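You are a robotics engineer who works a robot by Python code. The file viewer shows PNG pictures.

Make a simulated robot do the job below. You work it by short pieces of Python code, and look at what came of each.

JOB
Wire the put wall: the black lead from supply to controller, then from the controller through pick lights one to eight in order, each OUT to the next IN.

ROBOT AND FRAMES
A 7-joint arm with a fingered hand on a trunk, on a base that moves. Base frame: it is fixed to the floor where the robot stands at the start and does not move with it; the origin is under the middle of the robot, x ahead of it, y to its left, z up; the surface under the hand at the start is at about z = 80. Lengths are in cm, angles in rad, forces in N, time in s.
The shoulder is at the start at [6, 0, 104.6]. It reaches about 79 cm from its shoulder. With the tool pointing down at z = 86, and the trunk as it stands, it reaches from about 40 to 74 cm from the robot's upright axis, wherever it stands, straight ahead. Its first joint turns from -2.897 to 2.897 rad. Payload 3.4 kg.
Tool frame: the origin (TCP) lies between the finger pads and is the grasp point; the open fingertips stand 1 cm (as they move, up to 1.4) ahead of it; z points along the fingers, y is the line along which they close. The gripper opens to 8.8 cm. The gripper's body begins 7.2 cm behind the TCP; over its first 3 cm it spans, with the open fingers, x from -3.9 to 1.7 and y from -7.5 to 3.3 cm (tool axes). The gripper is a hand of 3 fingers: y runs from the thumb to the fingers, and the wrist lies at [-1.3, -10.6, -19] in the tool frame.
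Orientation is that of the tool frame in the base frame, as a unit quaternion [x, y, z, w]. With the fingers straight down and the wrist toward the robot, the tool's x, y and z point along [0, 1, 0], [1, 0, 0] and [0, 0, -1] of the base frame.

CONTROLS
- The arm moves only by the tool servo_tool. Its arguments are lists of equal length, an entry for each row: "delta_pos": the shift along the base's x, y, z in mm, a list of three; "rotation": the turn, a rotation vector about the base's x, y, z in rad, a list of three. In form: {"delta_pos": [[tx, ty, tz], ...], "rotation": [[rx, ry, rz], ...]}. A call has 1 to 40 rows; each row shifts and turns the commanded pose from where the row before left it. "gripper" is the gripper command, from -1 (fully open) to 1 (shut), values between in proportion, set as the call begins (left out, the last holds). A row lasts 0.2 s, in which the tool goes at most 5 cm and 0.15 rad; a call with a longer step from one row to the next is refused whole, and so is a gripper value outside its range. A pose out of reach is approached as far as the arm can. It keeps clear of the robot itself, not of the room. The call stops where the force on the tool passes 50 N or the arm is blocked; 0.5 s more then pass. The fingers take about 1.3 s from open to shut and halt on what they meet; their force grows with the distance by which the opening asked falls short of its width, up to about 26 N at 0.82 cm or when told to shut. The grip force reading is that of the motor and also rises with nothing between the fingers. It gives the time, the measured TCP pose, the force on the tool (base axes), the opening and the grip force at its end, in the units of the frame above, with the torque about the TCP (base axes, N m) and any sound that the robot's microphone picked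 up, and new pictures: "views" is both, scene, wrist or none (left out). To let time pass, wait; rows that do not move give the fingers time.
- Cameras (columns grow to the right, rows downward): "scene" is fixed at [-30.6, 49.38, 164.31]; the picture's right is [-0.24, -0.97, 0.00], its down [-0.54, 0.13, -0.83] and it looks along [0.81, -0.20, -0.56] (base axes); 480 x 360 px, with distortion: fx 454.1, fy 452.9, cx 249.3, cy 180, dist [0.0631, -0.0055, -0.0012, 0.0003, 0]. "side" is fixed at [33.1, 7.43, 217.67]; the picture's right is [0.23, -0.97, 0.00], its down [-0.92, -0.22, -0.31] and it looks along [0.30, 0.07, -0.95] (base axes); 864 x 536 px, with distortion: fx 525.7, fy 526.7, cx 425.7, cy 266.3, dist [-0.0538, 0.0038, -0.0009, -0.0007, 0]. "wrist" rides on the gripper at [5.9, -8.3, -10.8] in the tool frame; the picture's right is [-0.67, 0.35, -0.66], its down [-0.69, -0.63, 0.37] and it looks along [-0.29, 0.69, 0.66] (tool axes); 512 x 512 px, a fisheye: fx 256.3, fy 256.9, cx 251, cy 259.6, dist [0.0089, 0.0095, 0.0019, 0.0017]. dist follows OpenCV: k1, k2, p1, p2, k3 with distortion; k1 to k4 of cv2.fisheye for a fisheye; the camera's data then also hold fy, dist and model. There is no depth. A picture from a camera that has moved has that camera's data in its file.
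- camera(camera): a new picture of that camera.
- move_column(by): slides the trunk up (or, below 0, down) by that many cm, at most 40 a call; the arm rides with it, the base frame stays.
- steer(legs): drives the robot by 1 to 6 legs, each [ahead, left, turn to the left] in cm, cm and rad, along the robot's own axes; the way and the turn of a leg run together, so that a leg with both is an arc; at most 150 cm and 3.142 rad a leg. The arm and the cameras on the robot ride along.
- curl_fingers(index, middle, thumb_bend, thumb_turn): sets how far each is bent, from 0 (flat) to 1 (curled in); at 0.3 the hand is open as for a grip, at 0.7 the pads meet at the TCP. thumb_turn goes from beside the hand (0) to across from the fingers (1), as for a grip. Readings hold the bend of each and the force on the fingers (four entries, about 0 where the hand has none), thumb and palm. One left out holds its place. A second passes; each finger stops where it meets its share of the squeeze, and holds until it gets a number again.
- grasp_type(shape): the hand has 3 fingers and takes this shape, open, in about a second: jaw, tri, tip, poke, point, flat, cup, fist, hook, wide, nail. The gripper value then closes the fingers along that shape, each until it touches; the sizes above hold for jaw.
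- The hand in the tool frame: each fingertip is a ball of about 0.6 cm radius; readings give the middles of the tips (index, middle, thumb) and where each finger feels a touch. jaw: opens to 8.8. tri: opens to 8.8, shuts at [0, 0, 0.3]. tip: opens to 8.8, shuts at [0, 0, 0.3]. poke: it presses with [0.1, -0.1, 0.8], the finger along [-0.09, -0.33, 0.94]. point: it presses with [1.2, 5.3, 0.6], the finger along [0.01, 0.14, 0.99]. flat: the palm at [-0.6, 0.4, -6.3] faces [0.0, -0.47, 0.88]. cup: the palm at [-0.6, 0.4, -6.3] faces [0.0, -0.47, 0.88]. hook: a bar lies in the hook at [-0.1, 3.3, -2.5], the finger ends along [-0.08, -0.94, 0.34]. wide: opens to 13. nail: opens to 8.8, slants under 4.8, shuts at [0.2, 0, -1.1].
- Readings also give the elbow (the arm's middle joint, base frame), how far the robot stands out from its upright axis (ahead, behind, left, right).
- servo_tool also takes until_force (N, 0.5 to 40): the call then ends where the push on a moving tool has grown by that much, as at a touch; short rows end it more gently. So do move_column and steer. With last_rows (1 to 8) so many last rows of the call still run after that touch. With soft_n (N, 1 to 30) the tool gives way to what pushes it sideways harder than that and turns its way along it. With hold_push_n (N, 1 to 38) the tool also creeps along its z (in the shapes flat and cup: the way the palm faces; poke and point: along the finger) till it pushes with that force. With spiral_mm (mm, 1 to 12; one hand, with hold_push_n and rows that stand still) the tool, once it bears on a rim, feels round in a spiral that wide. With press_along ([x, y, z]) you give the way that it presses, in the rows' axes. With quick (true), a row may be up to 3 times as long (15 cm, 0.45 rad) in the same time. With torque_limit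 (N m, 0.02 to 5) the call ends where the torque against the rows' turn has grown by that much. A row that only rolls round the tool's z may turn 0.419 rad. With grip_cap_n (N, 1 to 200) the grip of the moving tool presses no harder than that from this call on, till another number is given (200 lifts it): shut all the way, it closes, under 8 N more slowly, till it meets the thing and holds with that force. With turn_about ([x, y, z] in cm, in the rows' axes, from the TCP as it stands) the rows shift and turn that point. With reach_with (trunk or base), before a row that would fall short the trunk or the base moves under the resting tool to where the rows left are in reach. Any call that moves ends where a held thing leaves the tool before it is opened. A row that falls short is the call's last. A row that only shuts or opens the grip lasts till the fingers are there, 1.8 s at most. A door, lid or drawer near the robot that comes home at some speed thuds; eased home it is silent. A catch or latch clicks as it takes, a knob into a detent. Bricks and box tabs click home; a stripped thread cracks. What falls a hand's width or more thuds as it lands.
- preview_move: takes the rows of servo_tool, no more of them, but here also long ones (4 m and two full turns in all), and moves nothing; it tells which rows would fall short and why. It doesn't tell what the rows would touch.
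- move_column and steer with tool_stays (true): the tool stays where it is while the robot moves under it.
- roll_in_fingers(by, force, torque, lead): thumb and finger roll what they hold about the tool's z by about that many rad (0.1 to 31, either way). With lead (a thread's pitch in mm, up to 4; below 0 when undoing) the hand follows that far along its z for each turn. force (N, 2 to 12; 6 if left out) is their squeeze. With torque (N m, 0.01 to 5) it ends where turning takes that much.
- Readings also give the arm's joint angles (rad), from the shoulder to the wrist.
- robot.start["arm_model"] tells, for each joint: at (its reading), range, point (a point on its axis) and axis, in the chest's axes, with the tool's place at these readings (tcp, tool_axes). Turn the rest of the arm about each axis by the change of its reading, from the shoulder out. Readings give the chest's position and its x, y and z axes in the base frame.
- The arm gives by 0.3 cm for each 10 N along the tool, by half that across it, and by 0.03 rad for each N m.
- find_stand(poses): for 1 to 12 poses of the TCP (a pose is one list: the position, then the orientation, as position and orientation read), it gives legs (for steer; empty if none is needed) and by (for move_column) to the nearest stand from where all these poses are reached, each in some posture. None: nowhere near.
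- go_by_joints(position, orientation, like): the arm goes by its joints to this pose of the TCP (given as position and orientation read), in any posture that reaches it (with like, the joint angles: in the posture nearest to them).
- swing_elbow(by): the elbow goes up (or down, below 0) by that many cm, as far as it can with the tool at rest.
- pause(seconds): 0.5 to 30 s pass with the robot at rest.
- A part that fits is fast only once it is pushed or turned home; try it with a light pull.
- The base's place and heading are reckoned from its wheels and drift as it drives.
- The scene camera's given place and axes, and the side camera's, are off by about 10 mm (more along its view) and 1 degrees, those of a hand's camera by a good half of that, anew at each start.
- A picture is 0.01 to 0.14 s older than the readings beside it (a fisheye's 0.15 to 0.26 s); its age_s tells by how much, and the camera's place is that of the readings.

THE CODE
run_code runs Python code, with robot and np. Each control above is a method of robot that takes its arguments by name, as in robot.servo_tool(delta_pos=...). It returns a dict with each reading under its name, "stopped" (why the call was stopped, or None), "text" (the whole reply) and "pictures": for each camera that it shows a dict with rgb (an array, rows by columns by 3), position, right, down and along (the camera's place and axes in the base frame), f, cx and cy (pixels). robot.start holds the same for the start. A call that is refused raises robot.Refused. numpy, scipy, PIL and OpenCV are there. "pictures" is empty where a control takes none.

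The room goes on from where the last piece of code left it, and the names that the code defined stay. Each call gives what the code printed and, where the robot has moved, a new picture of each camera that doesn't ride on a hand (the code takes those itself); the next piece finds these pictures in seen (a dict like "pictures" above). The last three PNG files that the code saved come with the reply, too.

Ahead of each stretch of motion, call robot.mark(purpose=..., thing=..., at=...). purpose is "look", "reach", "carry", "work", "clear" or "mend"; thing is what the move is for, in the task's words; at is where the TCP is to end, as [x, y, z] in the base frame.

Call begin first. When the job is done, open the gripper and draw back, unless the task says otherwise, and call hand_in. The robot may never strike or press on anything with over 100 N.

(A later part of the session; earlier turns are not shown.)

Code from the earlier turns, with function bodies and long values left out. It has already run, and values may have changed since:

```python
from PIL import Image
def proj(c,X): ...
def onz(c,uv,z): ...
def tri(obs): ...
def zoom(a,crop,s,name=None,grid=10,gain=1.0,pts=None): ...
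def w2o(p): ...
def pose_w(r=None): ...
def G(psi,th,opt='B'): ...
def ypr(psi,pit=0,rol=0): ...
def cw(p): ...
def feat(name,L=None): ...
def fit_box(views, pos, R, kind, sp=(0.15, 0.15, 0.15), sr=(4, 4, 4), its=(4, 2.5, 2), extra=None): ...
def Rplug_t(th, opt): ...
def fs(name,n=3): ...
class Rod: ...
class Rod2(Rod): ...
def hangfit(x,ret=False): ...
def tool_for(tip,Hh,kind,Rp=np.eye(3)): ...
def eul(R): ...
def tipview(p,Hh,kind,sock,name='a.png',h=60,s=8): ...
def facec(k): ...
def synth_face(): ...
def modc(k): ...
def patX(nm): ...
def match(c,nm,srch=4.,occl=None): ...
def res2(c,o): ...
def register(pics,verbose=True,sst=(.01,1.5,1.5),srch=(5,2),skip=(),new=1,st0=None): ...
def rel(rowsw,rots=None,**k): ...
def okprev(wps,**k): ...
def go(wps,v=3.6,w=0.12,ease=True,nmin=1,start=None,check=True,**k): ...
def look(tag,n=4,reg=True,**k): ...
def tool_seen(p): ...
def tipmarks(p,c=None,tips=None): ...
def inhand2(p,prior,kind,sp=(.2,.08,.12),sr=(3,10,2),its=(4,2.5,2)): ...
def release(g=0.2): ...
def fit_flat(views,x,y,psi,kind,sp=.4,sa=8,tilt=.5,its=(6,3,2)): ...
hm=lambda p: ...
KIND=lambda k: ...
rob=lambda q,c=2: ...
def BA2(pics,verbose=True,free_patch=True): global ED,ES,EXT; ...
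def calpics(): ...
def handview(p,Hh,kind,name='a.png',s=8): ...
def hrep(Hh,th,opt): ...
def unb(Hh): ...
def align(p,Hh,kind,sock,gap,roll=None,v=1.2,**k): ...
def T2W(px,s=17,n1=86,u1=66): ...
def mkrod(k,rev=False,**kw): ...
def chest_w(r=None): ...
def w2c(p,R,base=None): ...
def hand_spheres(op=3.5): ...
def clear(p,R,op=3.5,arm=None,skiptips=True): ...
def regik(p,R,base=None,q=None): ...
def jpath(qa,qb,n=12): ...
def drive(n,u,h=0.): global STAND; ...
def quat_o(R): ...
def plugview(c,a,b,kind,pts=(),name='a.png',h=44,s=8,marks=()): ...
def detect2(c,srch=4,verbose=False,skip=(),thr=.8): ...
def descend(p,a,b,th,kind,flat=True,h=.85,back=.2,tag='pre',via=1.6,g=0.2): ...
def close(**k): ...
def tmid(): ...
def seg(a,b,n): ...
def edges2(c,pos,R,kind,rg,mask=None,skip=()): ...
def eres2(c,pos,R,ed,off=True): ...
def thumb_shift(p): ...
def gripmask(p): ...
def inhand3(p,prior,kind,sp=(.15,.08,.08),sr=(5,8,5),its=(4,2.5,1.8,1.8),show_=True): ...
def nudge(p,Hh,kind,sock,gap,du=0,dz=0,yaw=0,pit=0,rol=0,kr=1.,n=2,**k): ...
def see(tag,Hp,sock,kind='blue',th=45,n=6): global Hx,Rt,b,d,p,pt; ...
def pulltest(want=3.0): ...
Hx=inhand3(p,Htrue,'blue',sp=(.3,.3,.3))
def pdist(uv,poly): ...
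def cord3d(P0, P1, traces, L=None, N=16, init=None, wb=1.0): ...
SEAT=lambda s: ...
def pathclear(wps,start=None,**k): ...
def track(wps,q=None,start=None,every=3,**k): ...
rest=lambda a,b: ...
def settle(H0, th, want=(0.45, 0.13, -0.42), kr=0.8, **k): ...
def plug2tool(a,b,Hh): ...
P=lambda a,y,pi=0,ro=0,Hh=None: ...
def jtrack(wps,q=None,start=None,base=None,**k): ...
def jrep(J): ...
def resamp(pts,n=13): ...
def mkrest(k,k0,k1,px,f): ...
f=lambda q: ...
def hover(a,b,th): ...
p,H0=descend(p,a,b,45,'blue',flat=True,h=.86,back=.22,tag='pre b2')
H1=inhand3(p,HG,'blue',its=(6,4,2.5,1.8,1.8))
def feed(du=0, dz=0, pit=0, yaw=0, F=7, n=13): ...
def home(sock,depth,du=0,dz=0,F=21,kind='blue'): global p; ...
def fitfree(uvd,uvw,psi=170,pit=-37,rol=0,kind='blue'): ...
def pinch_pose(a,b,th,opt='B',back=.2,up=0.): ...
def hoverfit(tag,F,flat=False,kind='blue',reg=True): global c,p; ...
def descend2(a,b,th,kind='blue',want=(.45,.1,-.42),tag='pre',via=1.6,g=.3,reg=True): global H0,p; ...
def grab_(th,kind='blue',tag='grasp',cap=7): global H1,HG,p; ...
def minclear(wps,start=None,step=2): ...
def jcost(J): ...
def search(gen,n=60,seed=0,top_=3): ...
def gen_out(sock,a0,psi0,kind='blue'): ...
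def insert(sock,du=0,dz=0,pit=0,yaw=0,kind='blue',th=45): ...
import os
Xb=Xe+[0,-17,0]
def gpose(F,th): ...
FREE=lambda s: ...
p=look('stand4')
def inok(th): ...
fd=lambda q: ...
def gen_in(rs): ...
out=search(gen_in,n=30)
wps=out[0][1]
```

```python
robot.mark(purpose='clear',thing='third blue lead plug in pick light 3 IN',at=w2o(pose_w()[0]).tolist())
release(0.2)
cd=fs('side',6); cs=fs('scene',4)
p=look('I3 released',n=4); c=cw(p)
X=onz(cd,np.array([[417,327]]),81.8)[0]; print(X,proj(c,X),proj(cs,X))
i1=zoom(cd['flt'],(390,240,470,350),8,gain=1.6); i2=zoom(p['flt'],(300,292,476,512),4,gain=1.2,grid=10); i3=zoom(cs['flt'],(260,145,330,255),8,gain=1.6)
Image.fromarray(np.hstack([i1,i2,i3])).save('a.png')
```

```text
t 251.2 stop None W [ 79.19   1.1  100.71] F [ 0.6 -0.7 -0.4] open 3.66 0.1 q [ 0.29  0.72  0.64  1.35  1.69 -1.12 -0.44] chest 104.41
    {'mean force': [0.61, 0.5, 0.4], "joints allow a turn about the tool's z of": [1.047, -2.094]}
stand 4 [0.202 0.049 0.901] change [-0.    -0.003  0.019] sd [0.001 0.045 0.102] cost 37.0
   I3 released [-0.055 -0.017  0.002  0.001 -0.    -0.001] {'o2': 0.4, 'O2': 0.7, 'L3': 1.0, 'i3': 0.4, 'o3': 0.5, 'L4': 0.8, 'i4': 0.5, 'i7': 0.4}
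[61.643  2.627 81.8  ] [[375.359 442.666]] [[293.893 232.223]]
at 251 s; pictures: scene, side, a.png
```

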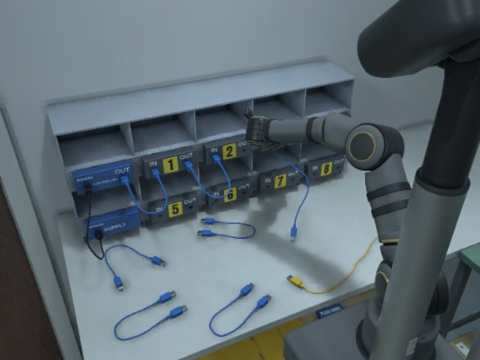

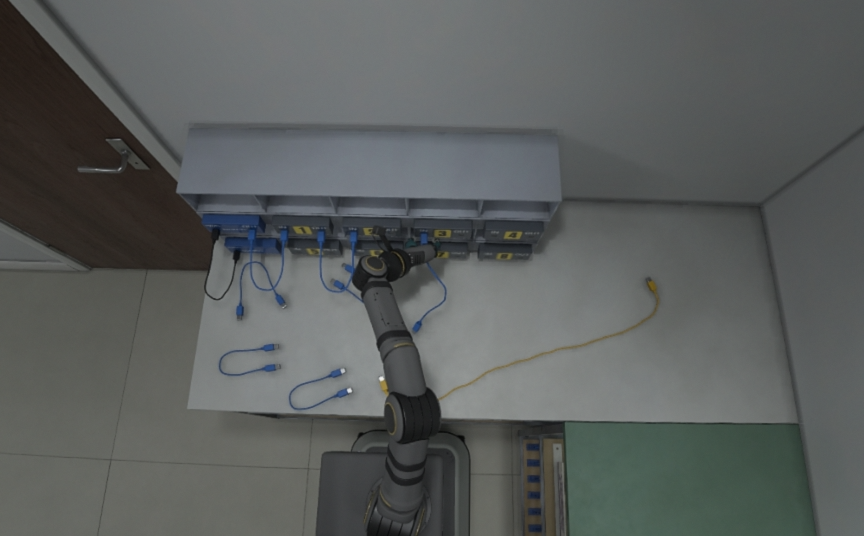

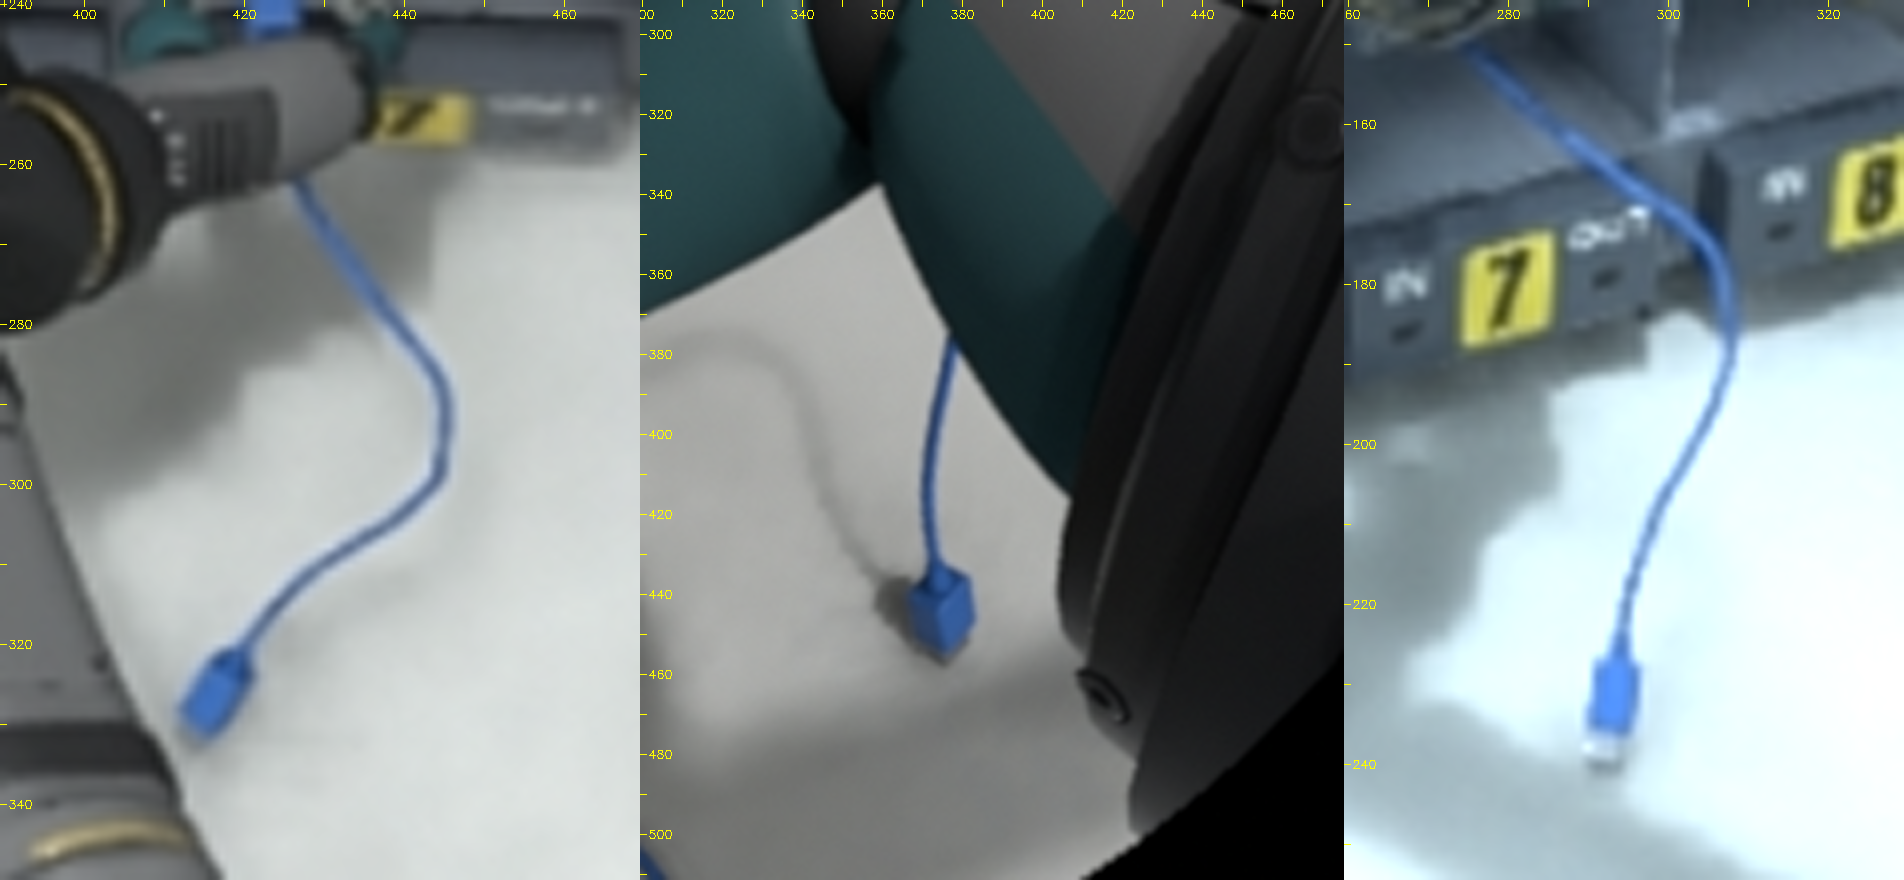

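```python
X,e=tri([(cd,(416.6,326.3)),(c,(375,443.7)),(cs,(293.3,231.3))]); print(X,e)
a,b,eds,x,sd,rms=fit_box([(cd,None),(c,hm(p)),(cs,None)],X,ypr(*np.radians([145,-47,0])),'blue',sp=(.2,.2,.2),sr=(6,6,8),its=(2.5,1.5,1.2),extra=rest)
print(a.round(2),eul(b).round(1),sd.round(2),round(rms,2))
Image.fromarray(np.vstack([plugview(q,a,b,'blue',e_[1],None,h=16,s=12) for q,e_ in zip((cd,c,cs),eds)])).save('a.png')
FC=(a,b)
Xc=cord3d(SEAT('I3'),FC,[(cd,[(427,263),(434,274),(442,284),(445,292),(443,300),(435,307),(427,312),(421,319)]),(cs,[(276,152),(288,162),(300,171),(306,178),(308,188),(303,200),(297,213)])],L=28)
SOFT={'b':Xb,'c':Xc}; print(Xc[::8].round(1))
gp,gR,hov=hover(*FC,45); p0,R0=pose_w(); print(clear(gp,gR))
def gen_free(u0,hov,gR):
    def gen(rs):
        par=[rs.uniform(68,72),rs.uniform(2,5),rs.uniform(100,104.5),rs.uniform(5,45),rs.uniform(42,55),rs.uniform(60,64),rs.uniform(1,5),rs.uniform(91,100),rs.uniform(60,105),rs.uniform(50,80)]
        return [(p0+[-2.5,0.3,2.6],None),([par[0],u0+par[1],par[2]],G(par[3],par[4])),([par[5],u0+par[6],par[7]],G(par[8],par[9])),(hov,gR)],par
    return gen
out=search(gen_free(1.3,hov,gR),n=60)
```

```text
[61.784  2.765 82.057] [0.132498496093309, 0.39204976201535163, 0.07157530926883987]
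[61.75  2.76 81.97] [142.9 -46.6   1. ] [0.03 0.02 0.02 1.93 1.49 1.04] 0.4
cord fit [np.float64(0.4), np.float64(1.0)]
[[ 78.1   1.3 100.3]
 [ 74.8   0.9  99.7]
 [ 72.1  -0.8  98.1]
 [ 70.   -2.9  96.2]
 [ 68.   -4.2  93.8]
 [ 66.3  -3.5  90.8]
 [ 65.3  -1.5  88.1]
 [ 64.2   0.6  85.5]
 [ 62.5   2.2  82.9]]
{'hard': (2.3, 0, 't'), 'c': (0.8, 6)}
5.0 [ 71.   3. 103.  43.  45.  62.   3.  96.  70.  79.]
n 32 len 4.7 vmax 0.22 lim 0.29 err 0.01 q [ 0.63  0.41  0.31  1.98  0.79  0.69 -1.87] elbow z min 19.0
    {'hard': 3.1}
5.67 [ 71.   4. 103.  42.  43.  60.   1.  98.  95.  76.]
n 32 len 4.9 vmax 0.3 lim 0.45 err 0.04 q [ 1.07  0.54  0.83  1.98  0.38  0.58 -1.59] elbow z min 16.0
    {'hard': 3.1}
6.81 [ 72.   5. 102.  43.  45.  64.   5.  98.  88.  76.]
n 32 len 5.01 vmax 0.41 lim 0.48 err 0.01 q [ 1.35  0.85  1.23  1.98 -0.35  0.57 -1.02] elbow z min 7.0
    {'hard': 3.1, 'c': 1.7}
at 251 s; pictures: a.png
```

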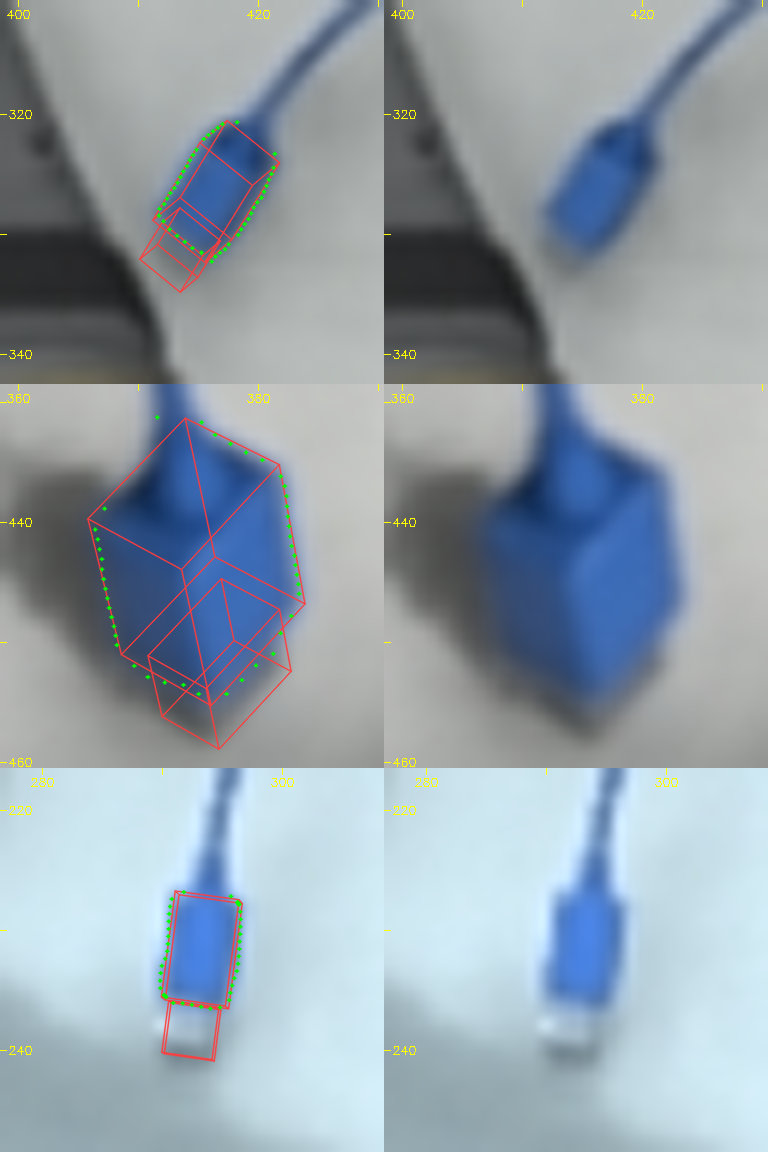

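```python
def jcost(J): return J['len']+.05*J['n']+6*max(0,J['vmax']-.2)+8*max(0,.3-J['lim'])+5*J['err']+.2*max(0,2-J['elb'][:,2].min())+1.5*max(0,abs(J['q'][2])-.9)
def refine(mk,lo,hi,n0=50,n1=60,seed=0,pen=None):
    rs=np.random.RandomState(seed); lo=np.array(lo,float); hi=np.array(hi,float); out=[]
    def ev(par):
        w=mk(par); J=jtrack(w); out.append((jcost(J)+(pen(w) if pen else 0),w,par,J))
    for i in range(n0): ev(rs.uniform(lo,hi))
    for i in range(n1):
        out.sort(key=lambda t:t[0]); ev(np.clip(out[rs.randint(3)][2]+rs.randn(len(lo))*(hi-lo)*.12,lo,hi))
    out.sort(key=lambda t:t[0])
    for cst,w,par,J in out[:2]: print(round(cst,2),np.round(par,0)); jrep(J); print('   ',minclear(w))
    return out
def reach_free(u0,hov,gR,psi):
    mk=lambda q:[(p0+[-2.5,0.3,2.6],None),([q[0],u0+q[1],q[2]],G(q[3],q[4])),([q[5],u0+q[6],q[7]],G(q[8],q[9])),(hov,gR)]
    return refine(mk,[68,2,100.5,5,25,59,1,92,psi*.4,0],[72,6,105,50,50,63.5,6,101,psi*.8,45])
out=reach_free(1.3,hov,gR,143)
```

```text
4.87 [ 69.   4. 101.  43.  42.  62.   3.  93.  93.  18.]
n 26 len 3.53 vmax 0.16 lim 0.42 err 0.01 q [ 0.94  0.48  0.67  1.98  0.55  0.61 -1.71] elbow z min 19.0
    {'hard': 3.1}
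4.88 [ 69.   4. 100.  43.  42.  62.   3.  94.  98.  20.]
n 26 len 3.54 vmax 0.16 lim 0.44 err 0.01 q [ 0.94  0.48  0.67  1.98  0.55  0.61 -1.71] elbow z min 19.0
    {'hard': 3.1}
at 251 s; pictures: none, as the robot has not moved
```

```python
robot.mark(purpose='reach',thing='free plug of the blue lead from pick light 3 IN',at=w2o(gp).tolist())
go(out[0][1],gripper=0.1)
a,b=hoverfit('hover c1',FC); os.replace('a.png','c.png')
assert np.linalg.norm(a-FC[0])<.6
descend2(a,b,45,tag='pre c1',reg=False)
if inok(45): grab_(45,tag='grasp c1',cap=6)
```

```text
t 257.7 stop None W [58.85  1.61 87.97] F [ 0.3 -0.6  0.8] open 3.99 0.0 q [ 1.02  0.51  0.76  1.99  0.45  0.59 -1.64] chest 104.4
    {"joints allow a turn about the tool's z of": [0.873, -2.618]}
   err [-0.34  0.2  -0.04] [-0.11  0.06  0.35]
stand 4 [0.202 0.052 0.915] change [-0.     0.003  0.014] sd [0.001 0.042 0.09 ] cost 43.3
   hover c1 [ 0.015 -0.066 -0.134  0.003 -0.001  0.   ] {'i1': 0.2, 'o1': 0.2, 'L2': 0.1, 'i2': 0.2, 'o2': 0.1, 'O2': 0.2, 'L5': 0.0, 'i5': 0.1, 'o5': 0.2, 'I5': 0.2, 'O5': 0.1, 'i6': 0.2, 'I6': 0.5, 'O7': 0.4, 'L8': 0.1, 'i8': 0.3, 'I8': 0.1, 'pC': 0.1, 'oC': 0.2, 'pS': 0.3}
[61.87  2.7  82.  ] [143.6 -48.    0. ] [-0.12 -0.02 -0.08 -1.54  1.45  0.52] [0.04 0.05 0.08 2.58 2.45 1.63] 0.31 43
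clear {'hard': (2.5, 0, 't'), 'c': (1.0, 6)}
t 259.4 stop None W [62.06  2.75 82.85] F [-1.   0.3 -0.3] open 3.29 0.0 q [ 0.88  0.72  0.7   1.89  0.39  0.46 -1.65] chest 104.4
    {"joints allow a turn about the tool's z of": [6.283, -2.443]}
   err [ 0.15 -0.04  0.23] [ 0.07  0.18 -0.39]
in hand: change [-0.    0.03 -0.18] [ 4.4 -0.4  1.1] sd [0.02 0.04 0.05] [0.8 0.8 0.7] {'ft': 14, 'nt': 10, 'nb': 2, 'Ft': 9, 'Fn': 5, 'Rf': 4, 'Rt': 4, 'Nf': 2, 'Nn': 6, 'NF': 6} rms 0.23 thumb (array([-5.25, 10.  ]), 0.9236161708831787)
  plug in hand: centre [ 0.54  0.18 -0.6 ] ypr [1.4 0.2 4. ]
[[0.04, 2.22, 0.33], [-0.73, -0.35, -4.03], [0.04, -2.21, 0.17]] [0.0, 0.0, 0.0, 0.0, 0.1, 0.0]
at 259 s; pictures: scene, side, c.png, a.png
```

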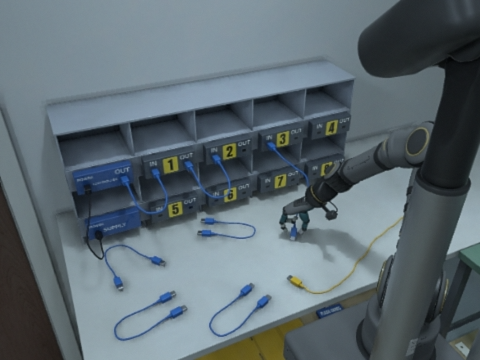

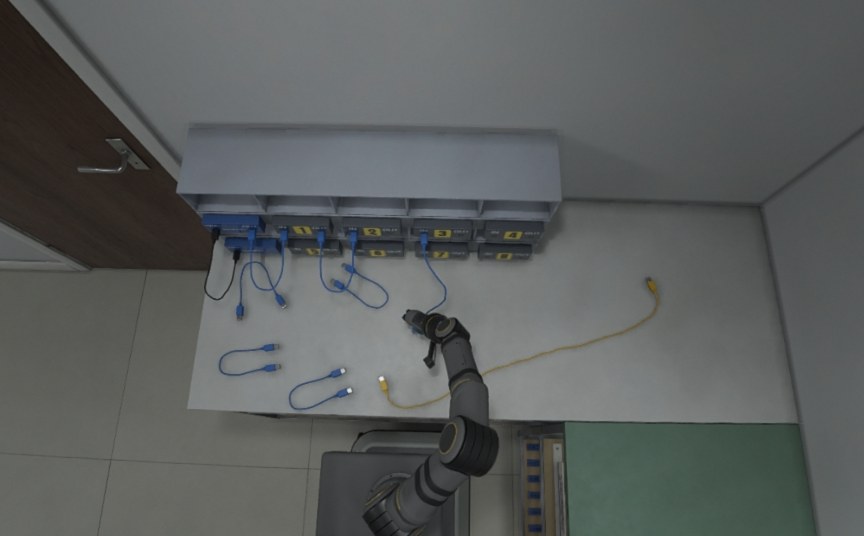

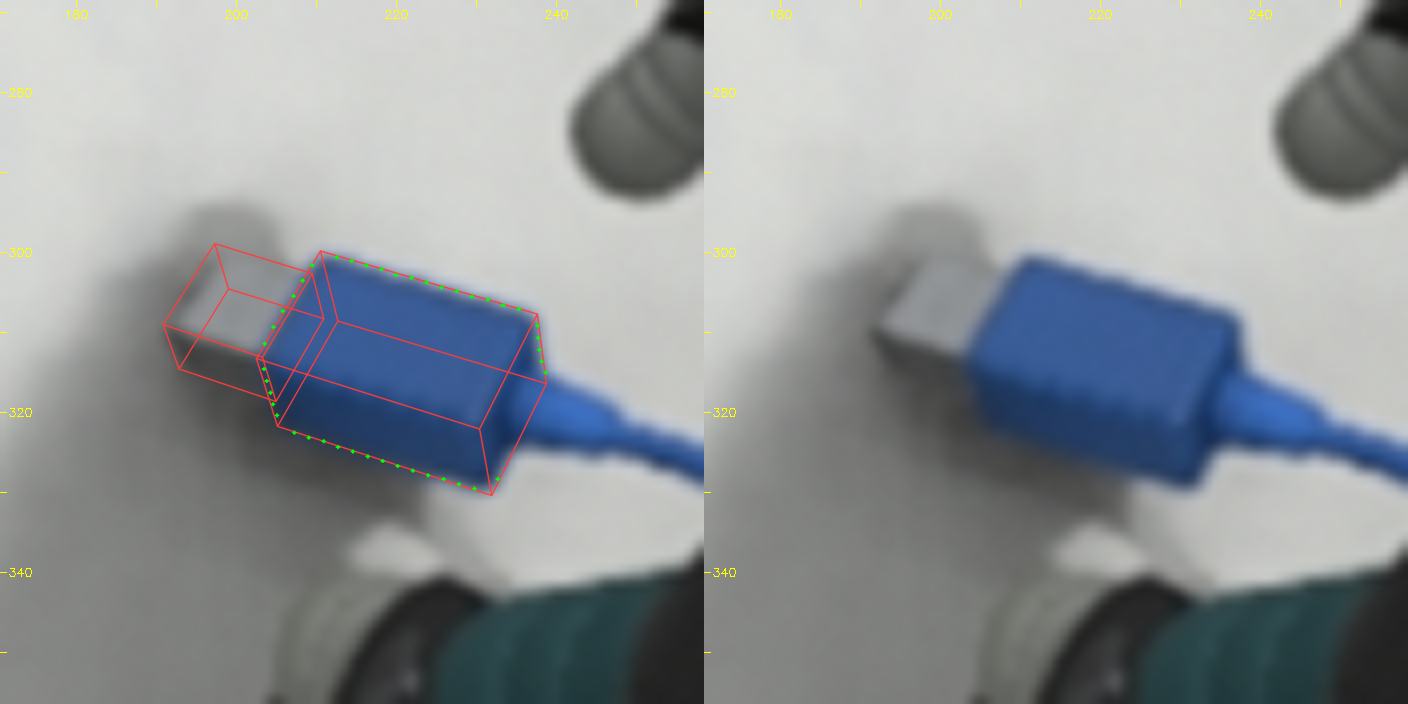

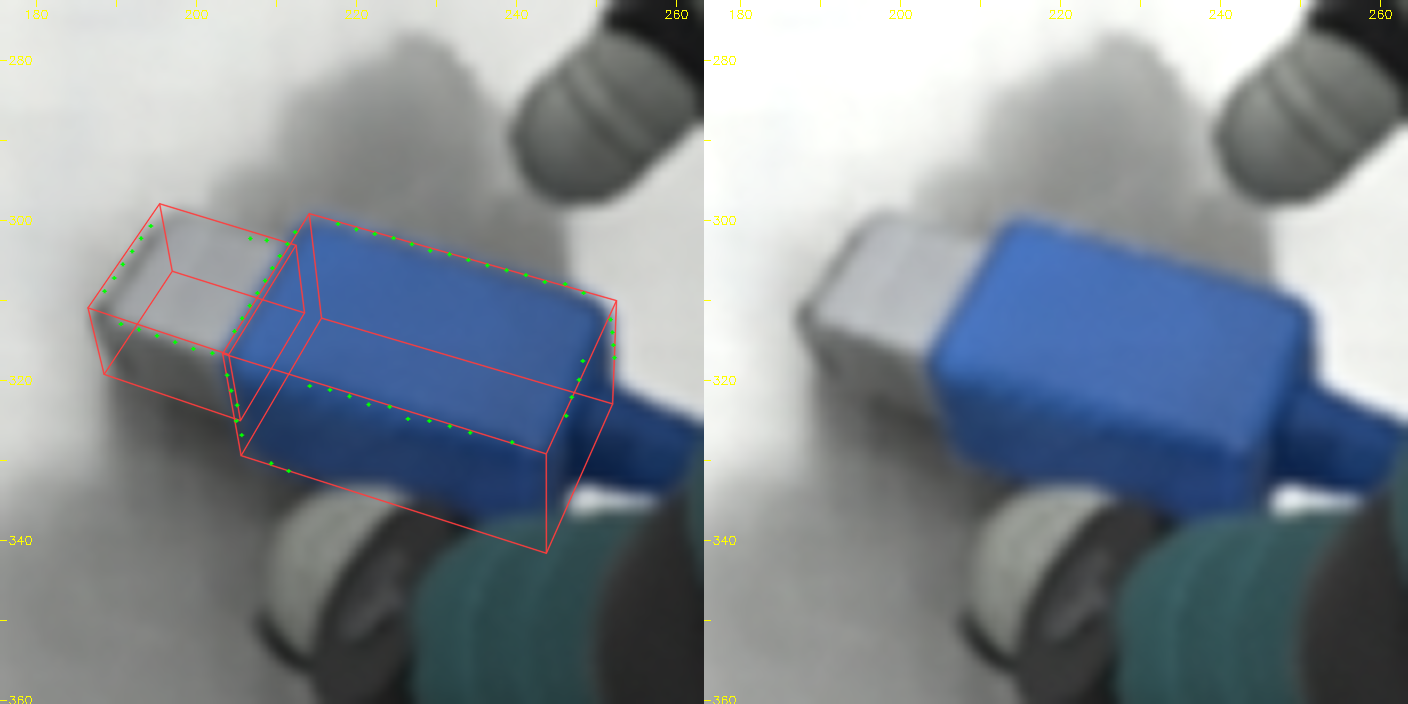

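```python
H0=settle(H0,45,want=(.45,.1,-.43),kr=.5)
grab_(45,tag='grasp c1',cap=6)
SOFT={'b':Xb}
def carry_out(sock,a0,psi0,pit0,kind='blue'):
    S=feat(sock)
    mk=lambda q:[P(a0+[.8,1.2,3.2],psi0-12,pit0+6),P([q[0],S[1]+q[1],q[2]],q[3],q[4]),P([q[5],S[1]+q[6],q[7]],q[8],q[9]),P([74,S[1],100.3+.15*(q[7]-100.3)],0),tool_for(S-[1.2,0,0],H1,kind)]
    return refine(mk,[61,-5,87,psi0*.45,-32,66.5,-2.5,93,12,-12],[67,1,99,psi0*.65,-3,70.5,.5,103,45,3])
out=carry_out('O2',a,eul(b)[0],eul(b)[1])
```

```text
settle [ 0.01 -0.09 -0.19] [-1.5  1.2 -1. ]
t 260.2 stop None W [62.18  2.75 82.59] F [-0.2  1.3  0.2] open 3.29 0.1 q [ 0.84  0.71  0.66  1.88  0.37  0.45 -1.61] chest 104.4
    {"joints allow a turn about the tool's z of": [6.283, -2.443]}
t 262.0 stop None W [62.18  2.72 82.58] F [-0.3 -0.1  0.4] open 1.4 6.4 q [ 0.84  0.71  0.66  1.88  0.37  0.45 -1.61] chest 104.4
    {'mean force': [0.07, 0.17, 0.0], 'touch': [[-0.03, 0.76, 0.25], None, [0.02, -0.75, 0.19]], "joints allow a turn about the tool's z of": [6.283, -2.443]}
tips [[-0.06, 1.24, 0.32], [-0.7, -0.29, -4.55], [0.02, -1.23, 0.2]] forces [5.2, 0.1, 0.1, 0.1, 5.2, 0.0]
in hand: change [-0.   -0.14  0.18] [-0.3  0.3  1.7] sd [0.02 0.04 0.05] [1.  0.9 0.8] {'ft': 6, 'nt': 5, 'nb': 1, 'Ft': 9, 'Fn': 5, 'Rf': 3, 'Rt': 4, 'Nf': 5, 'Nn': 6, 'NF': 6} rms 0.27 thumb (array([-1.25,  0.5 ]), 0.980806291103363)
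  plug in hand: centre [ 0.45 -0.03 -0.25] ypr [ 2.4 -0.2  1.7]
4.81 [ 66.  -1.  91.  66. -21.  68.  -2.  94.  27. -12.]
n 25 len 3.51 vmax 0.15 lim 0.39 err 0.01 q [ 0.27  0.8   0.91  1.44  1.47 -1.39 -0.25] elbow z min 17.0
    {'hard': 4.3}
4.81 [ 67.  -0.  92.  65. -20.  68.  -2.  95.  27. -12.]
n 25 len 3.52 vmax 0.16 lim 0.42 err 0.01 q [ 0.19  0.74  0.77  1.44  1.56 -1.32 -0.25] elbow z min 18.0
    {'hard': 4.3}
at 262 s; pictures: scene, side, b.png
```

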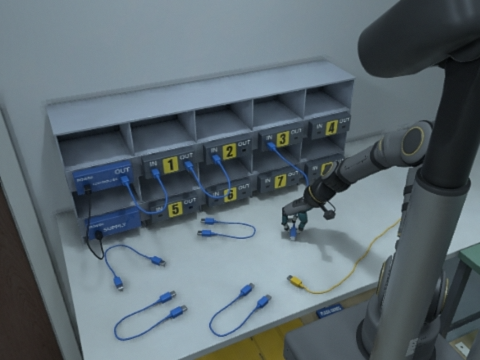

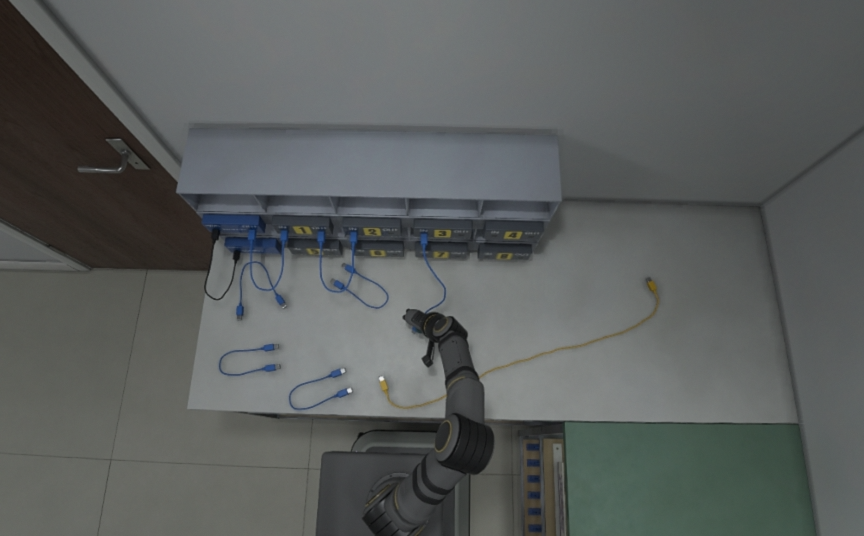

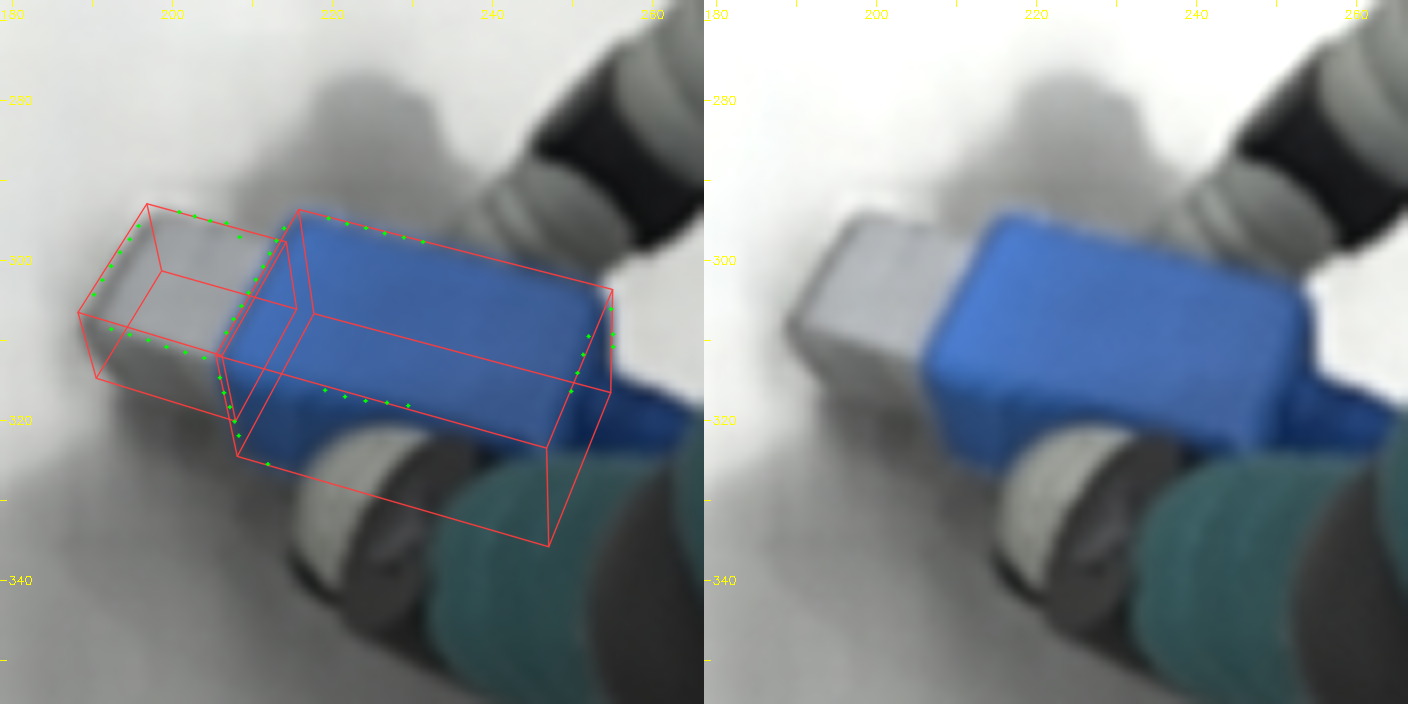

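```python
HG=(Rplug_t(45,'B')@np.array([.45,.07,-.28]),H1[1])
wps=out[1][1]
robot.mark(purpose='carry',thing='third blue lead plug to pick light 2 OUT',at=w2o(wps[-1][0]).tolist())
go(wps,grip_cap_n=12)
see('pre O2',H1,'O2')
_=handview(p,Hx,'blue','b.png')
```

```text
t 268.1 stop None W [ 76.59   9.46 100.53] F [ 0.8 -0.1 -0.1] open 1.21 11.8 q [ 0.21  0.76  0.81  1.45  1.53 -1.34 -0.23] chest 104.36
    {'touch': [[0.06, 0.91, 0.34], None, [0.12, -0.78, 0.21]], "joints allow a turn about the tool's z of": [4.189, -2.443]}
   err [0.01 0.08 0.01] [-0.13 -0.4  -0.08]
stand 4 [0.202 0.043 0.942] change [ 0.    -0.008  0.027] sd [0.001 0.043 0.089] cost 43.5
   pre O2 [-0.008 -0.014 -0.012  0.     0.    -0.   ] {'L2': 0.3, 'i2': 0.3, 'o2': 0.3, 'O2': 0.5, 'i3': 0.3, 'o3': 0.4, 'O3': 0.5, 'L4': 0.2, 'i4': 1.3, 'I4': 1.2, 'L6': 0.3, 'o6': 0.2, 'O6': 0.2}
in hand: change [ 0.04 -0.09  0.14] [-2.9  0.4 -0.7] sd [0.02 0.03 0.04] [1.  0.8 0.8] {'ft': 6, 'nt': 8, 'nb': 1, 'Ft': 9, 'Fn': 5, 'Rf': 4, 'Rt': 6, 'Nf': 2, 'Nn': 6, 'NF': 5} rms 0.35 thumb (array([-1.5 , -1.75]), 0.9804115891456604)
  plug in hand: centre [ 0.5  -0.02 -0.15] ypr [ 1.8 -0.6 -1.2]
tip - socket [-1.33  0.   -0.01] plug ypr [-0.9  0.1 -3.1] | tool seen - read [-0.18 -0.01 -0.13]
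[[0.06, 1.12, 0.29], [-0.71, -0.15, -4.92], [0.1, -1.18, 0.2]] [10.8, 0.1, 0.0, 0.0, 10.7, 0.1]
at 268 s; pictures: scene, side, a.png, b.png
```

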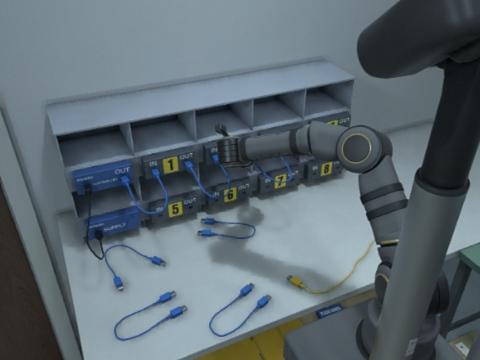

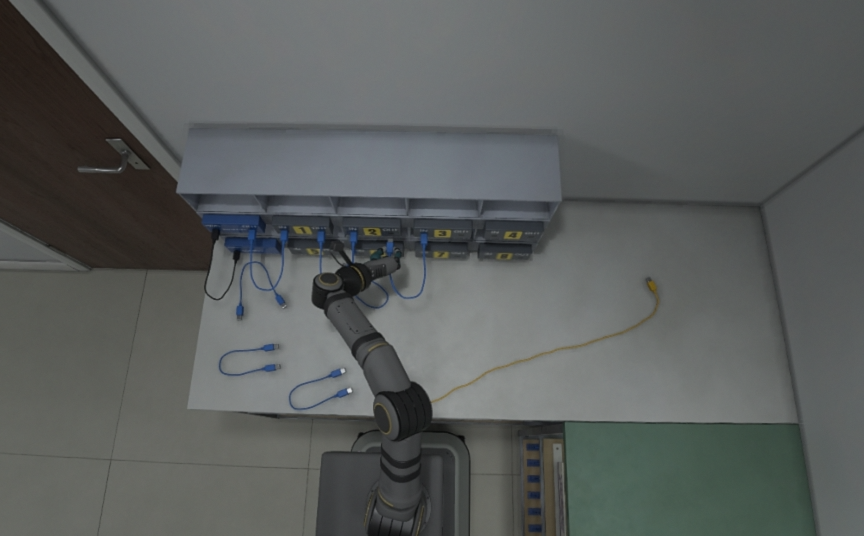

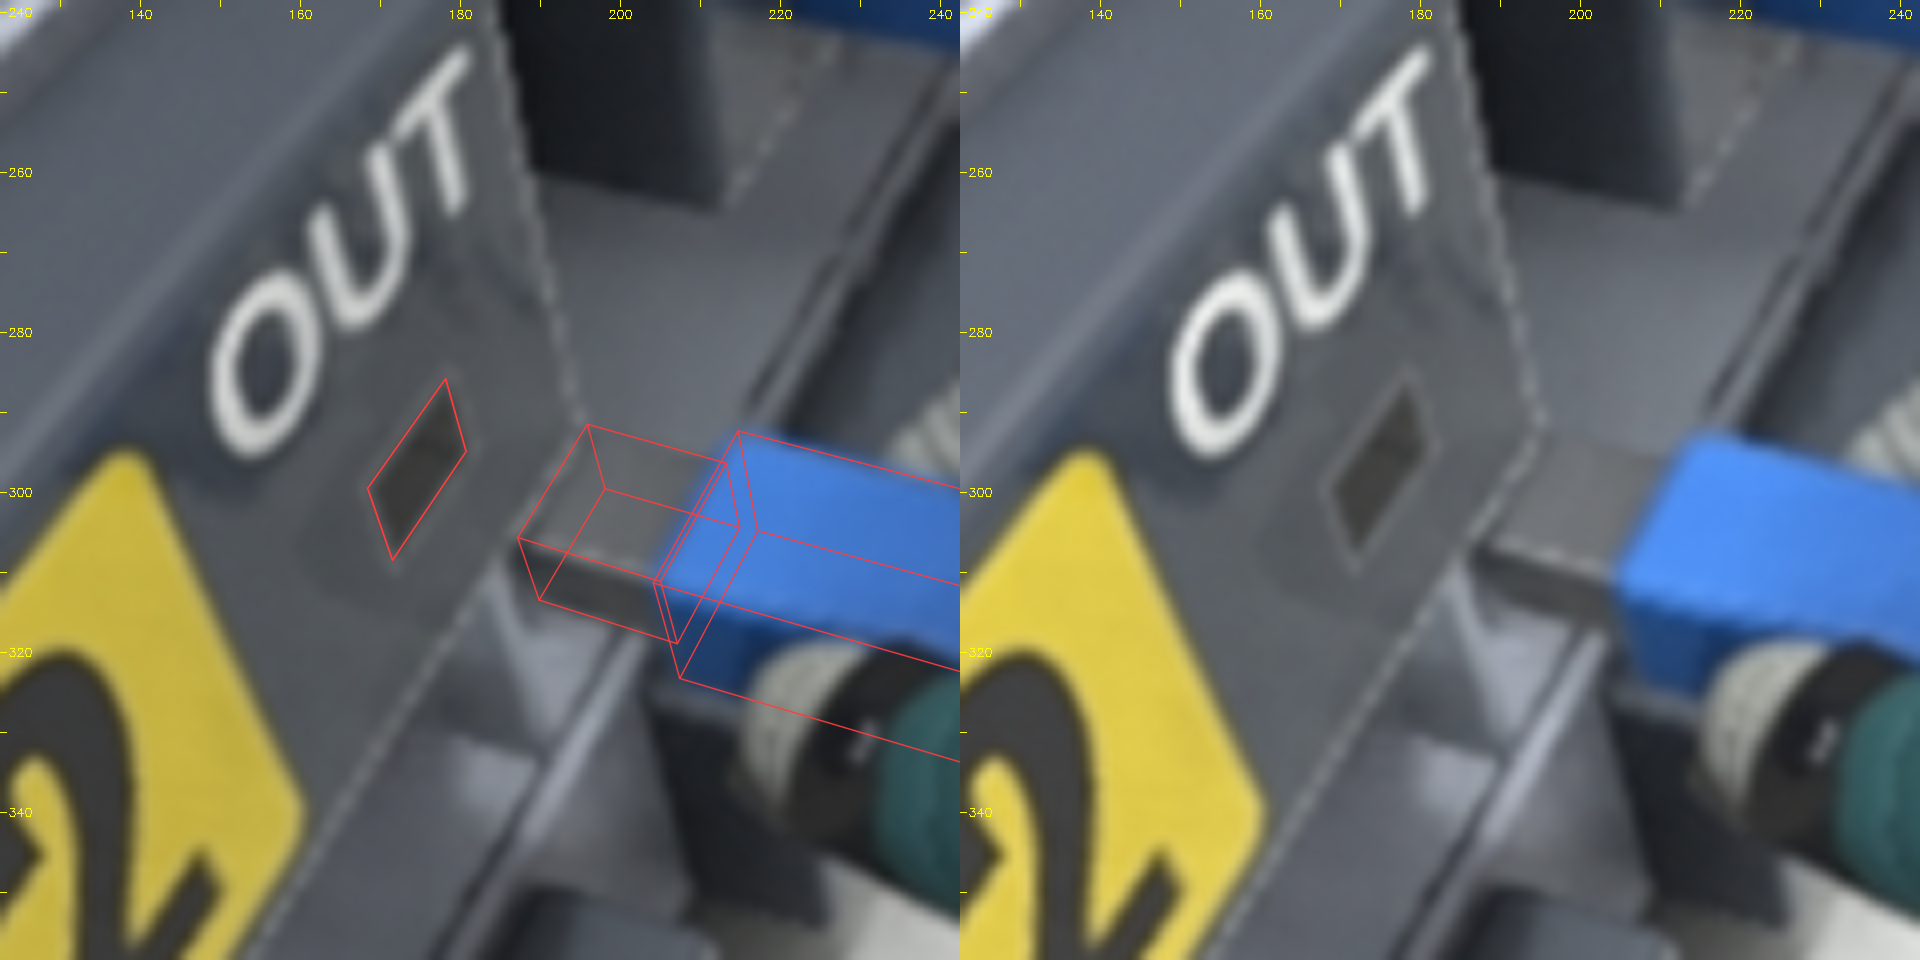

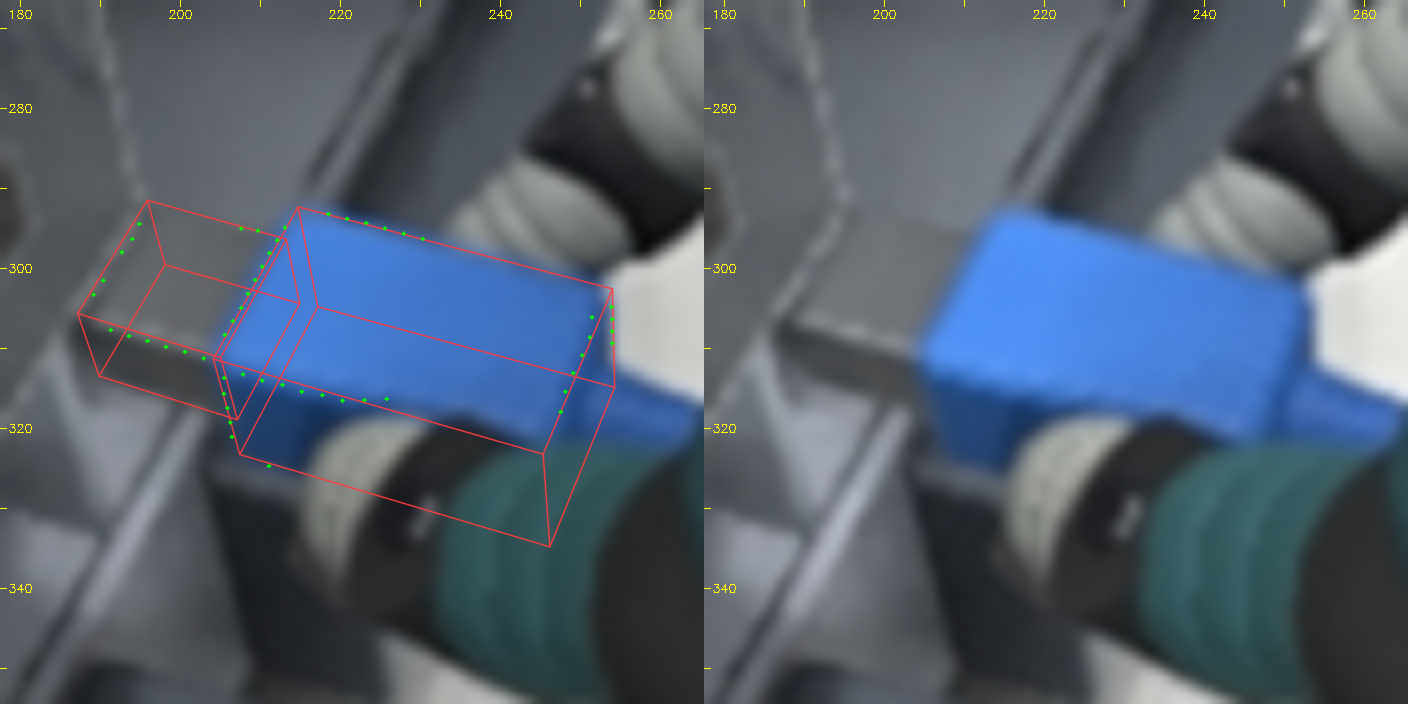

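```python
robot.mark(purpose='work',thing='third blue lead plug into pick light 2 OUT',at=w2o(tool_for(feat('O2')+[1.2,0,0],Hx,'blue')[0]).tolist())
Hp=Hx
nudge(p,Hx,'blue','O2',.3,du=-.05,dz=-.05,yaw=-1,rol=-.7,n=3)
see('O2 gap',Hx,'O2'); print('with the earlier in-hand pose'); _=tipview(p,Hp,'blue','O2',name=None)
```

```text
nudge [ 1.03 -0.05 -0.04] [ 2.4  0.1 -0.1]
t 269.3 stop None W [ 77.46   9.3  100.42] F [-0.2 -0.4  0.6] open 1.21 12.1 q [ 0.22  0.78  0.81  1.39  1.55 -1.32 -0.26] chest 104.36
    {'touch': [[0.08, 0.83, 0.31], None, [0.06, -0.77, 0.15]], "joints allow a turn about the tool's z of": [4.189, -2.443]}
stand 4 [0.202 0.036 0.933] change [-0.    -0.007 -0.009] sd [0.001 0.044 0.089] cost 41.5
   O2 gap [ 0.015  0.034 -0.013 -0.006 -0.003  0.001] {'L2': 0.4, 'i2': 0.4, 'o2': 0.4, 'i3': 0.4, 'o3': 0.3, 'O3': 0.3, 'L4': 0.5, 'L6': 0.0}
in hand: change [ 0.04 -0.09  0.13] [-0.3 -0.   0. ] sd [0.02 0.03 0.04] [1.  1.  0.8] {'ft': 6, 'nt': 8, 'nb': 1, 'Ft': 9, 'Fn': 3, 'Rf': 4, 'Rt': 5, 'Nf': 4, 'Nn': 6, 'NF': 2} rms 0.41 thumb (array([-1.5 , -1.75]), 0.9777393937110901)
  plug in hand: centre [ 0.49 -0.02 -0.15] ypr [ 1.8 -0.5 -1.5]
tip - socket [-0.38 -0.1  -0.  ] plug ypr [-0.8  0.1 -1.2] | tool seen - read [-0.11 -0.02 -0.01]
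[[0.06, 1.12, 0.29], [-0.71, -0.15, -4.92], [0.1, -1.18, 0.2]] [10.6, 0.0, 0.0, 0.1, 10.7, 0.0]
with the earlier in-hand pose
tip - socket [-0.38 -0.1   0.  ] plug ypr [-0.8  0.  -1. ] | tool seen - read [-0.11 -0.02 -0.01]
at 269 s; pictures: scene, side, a.png
```

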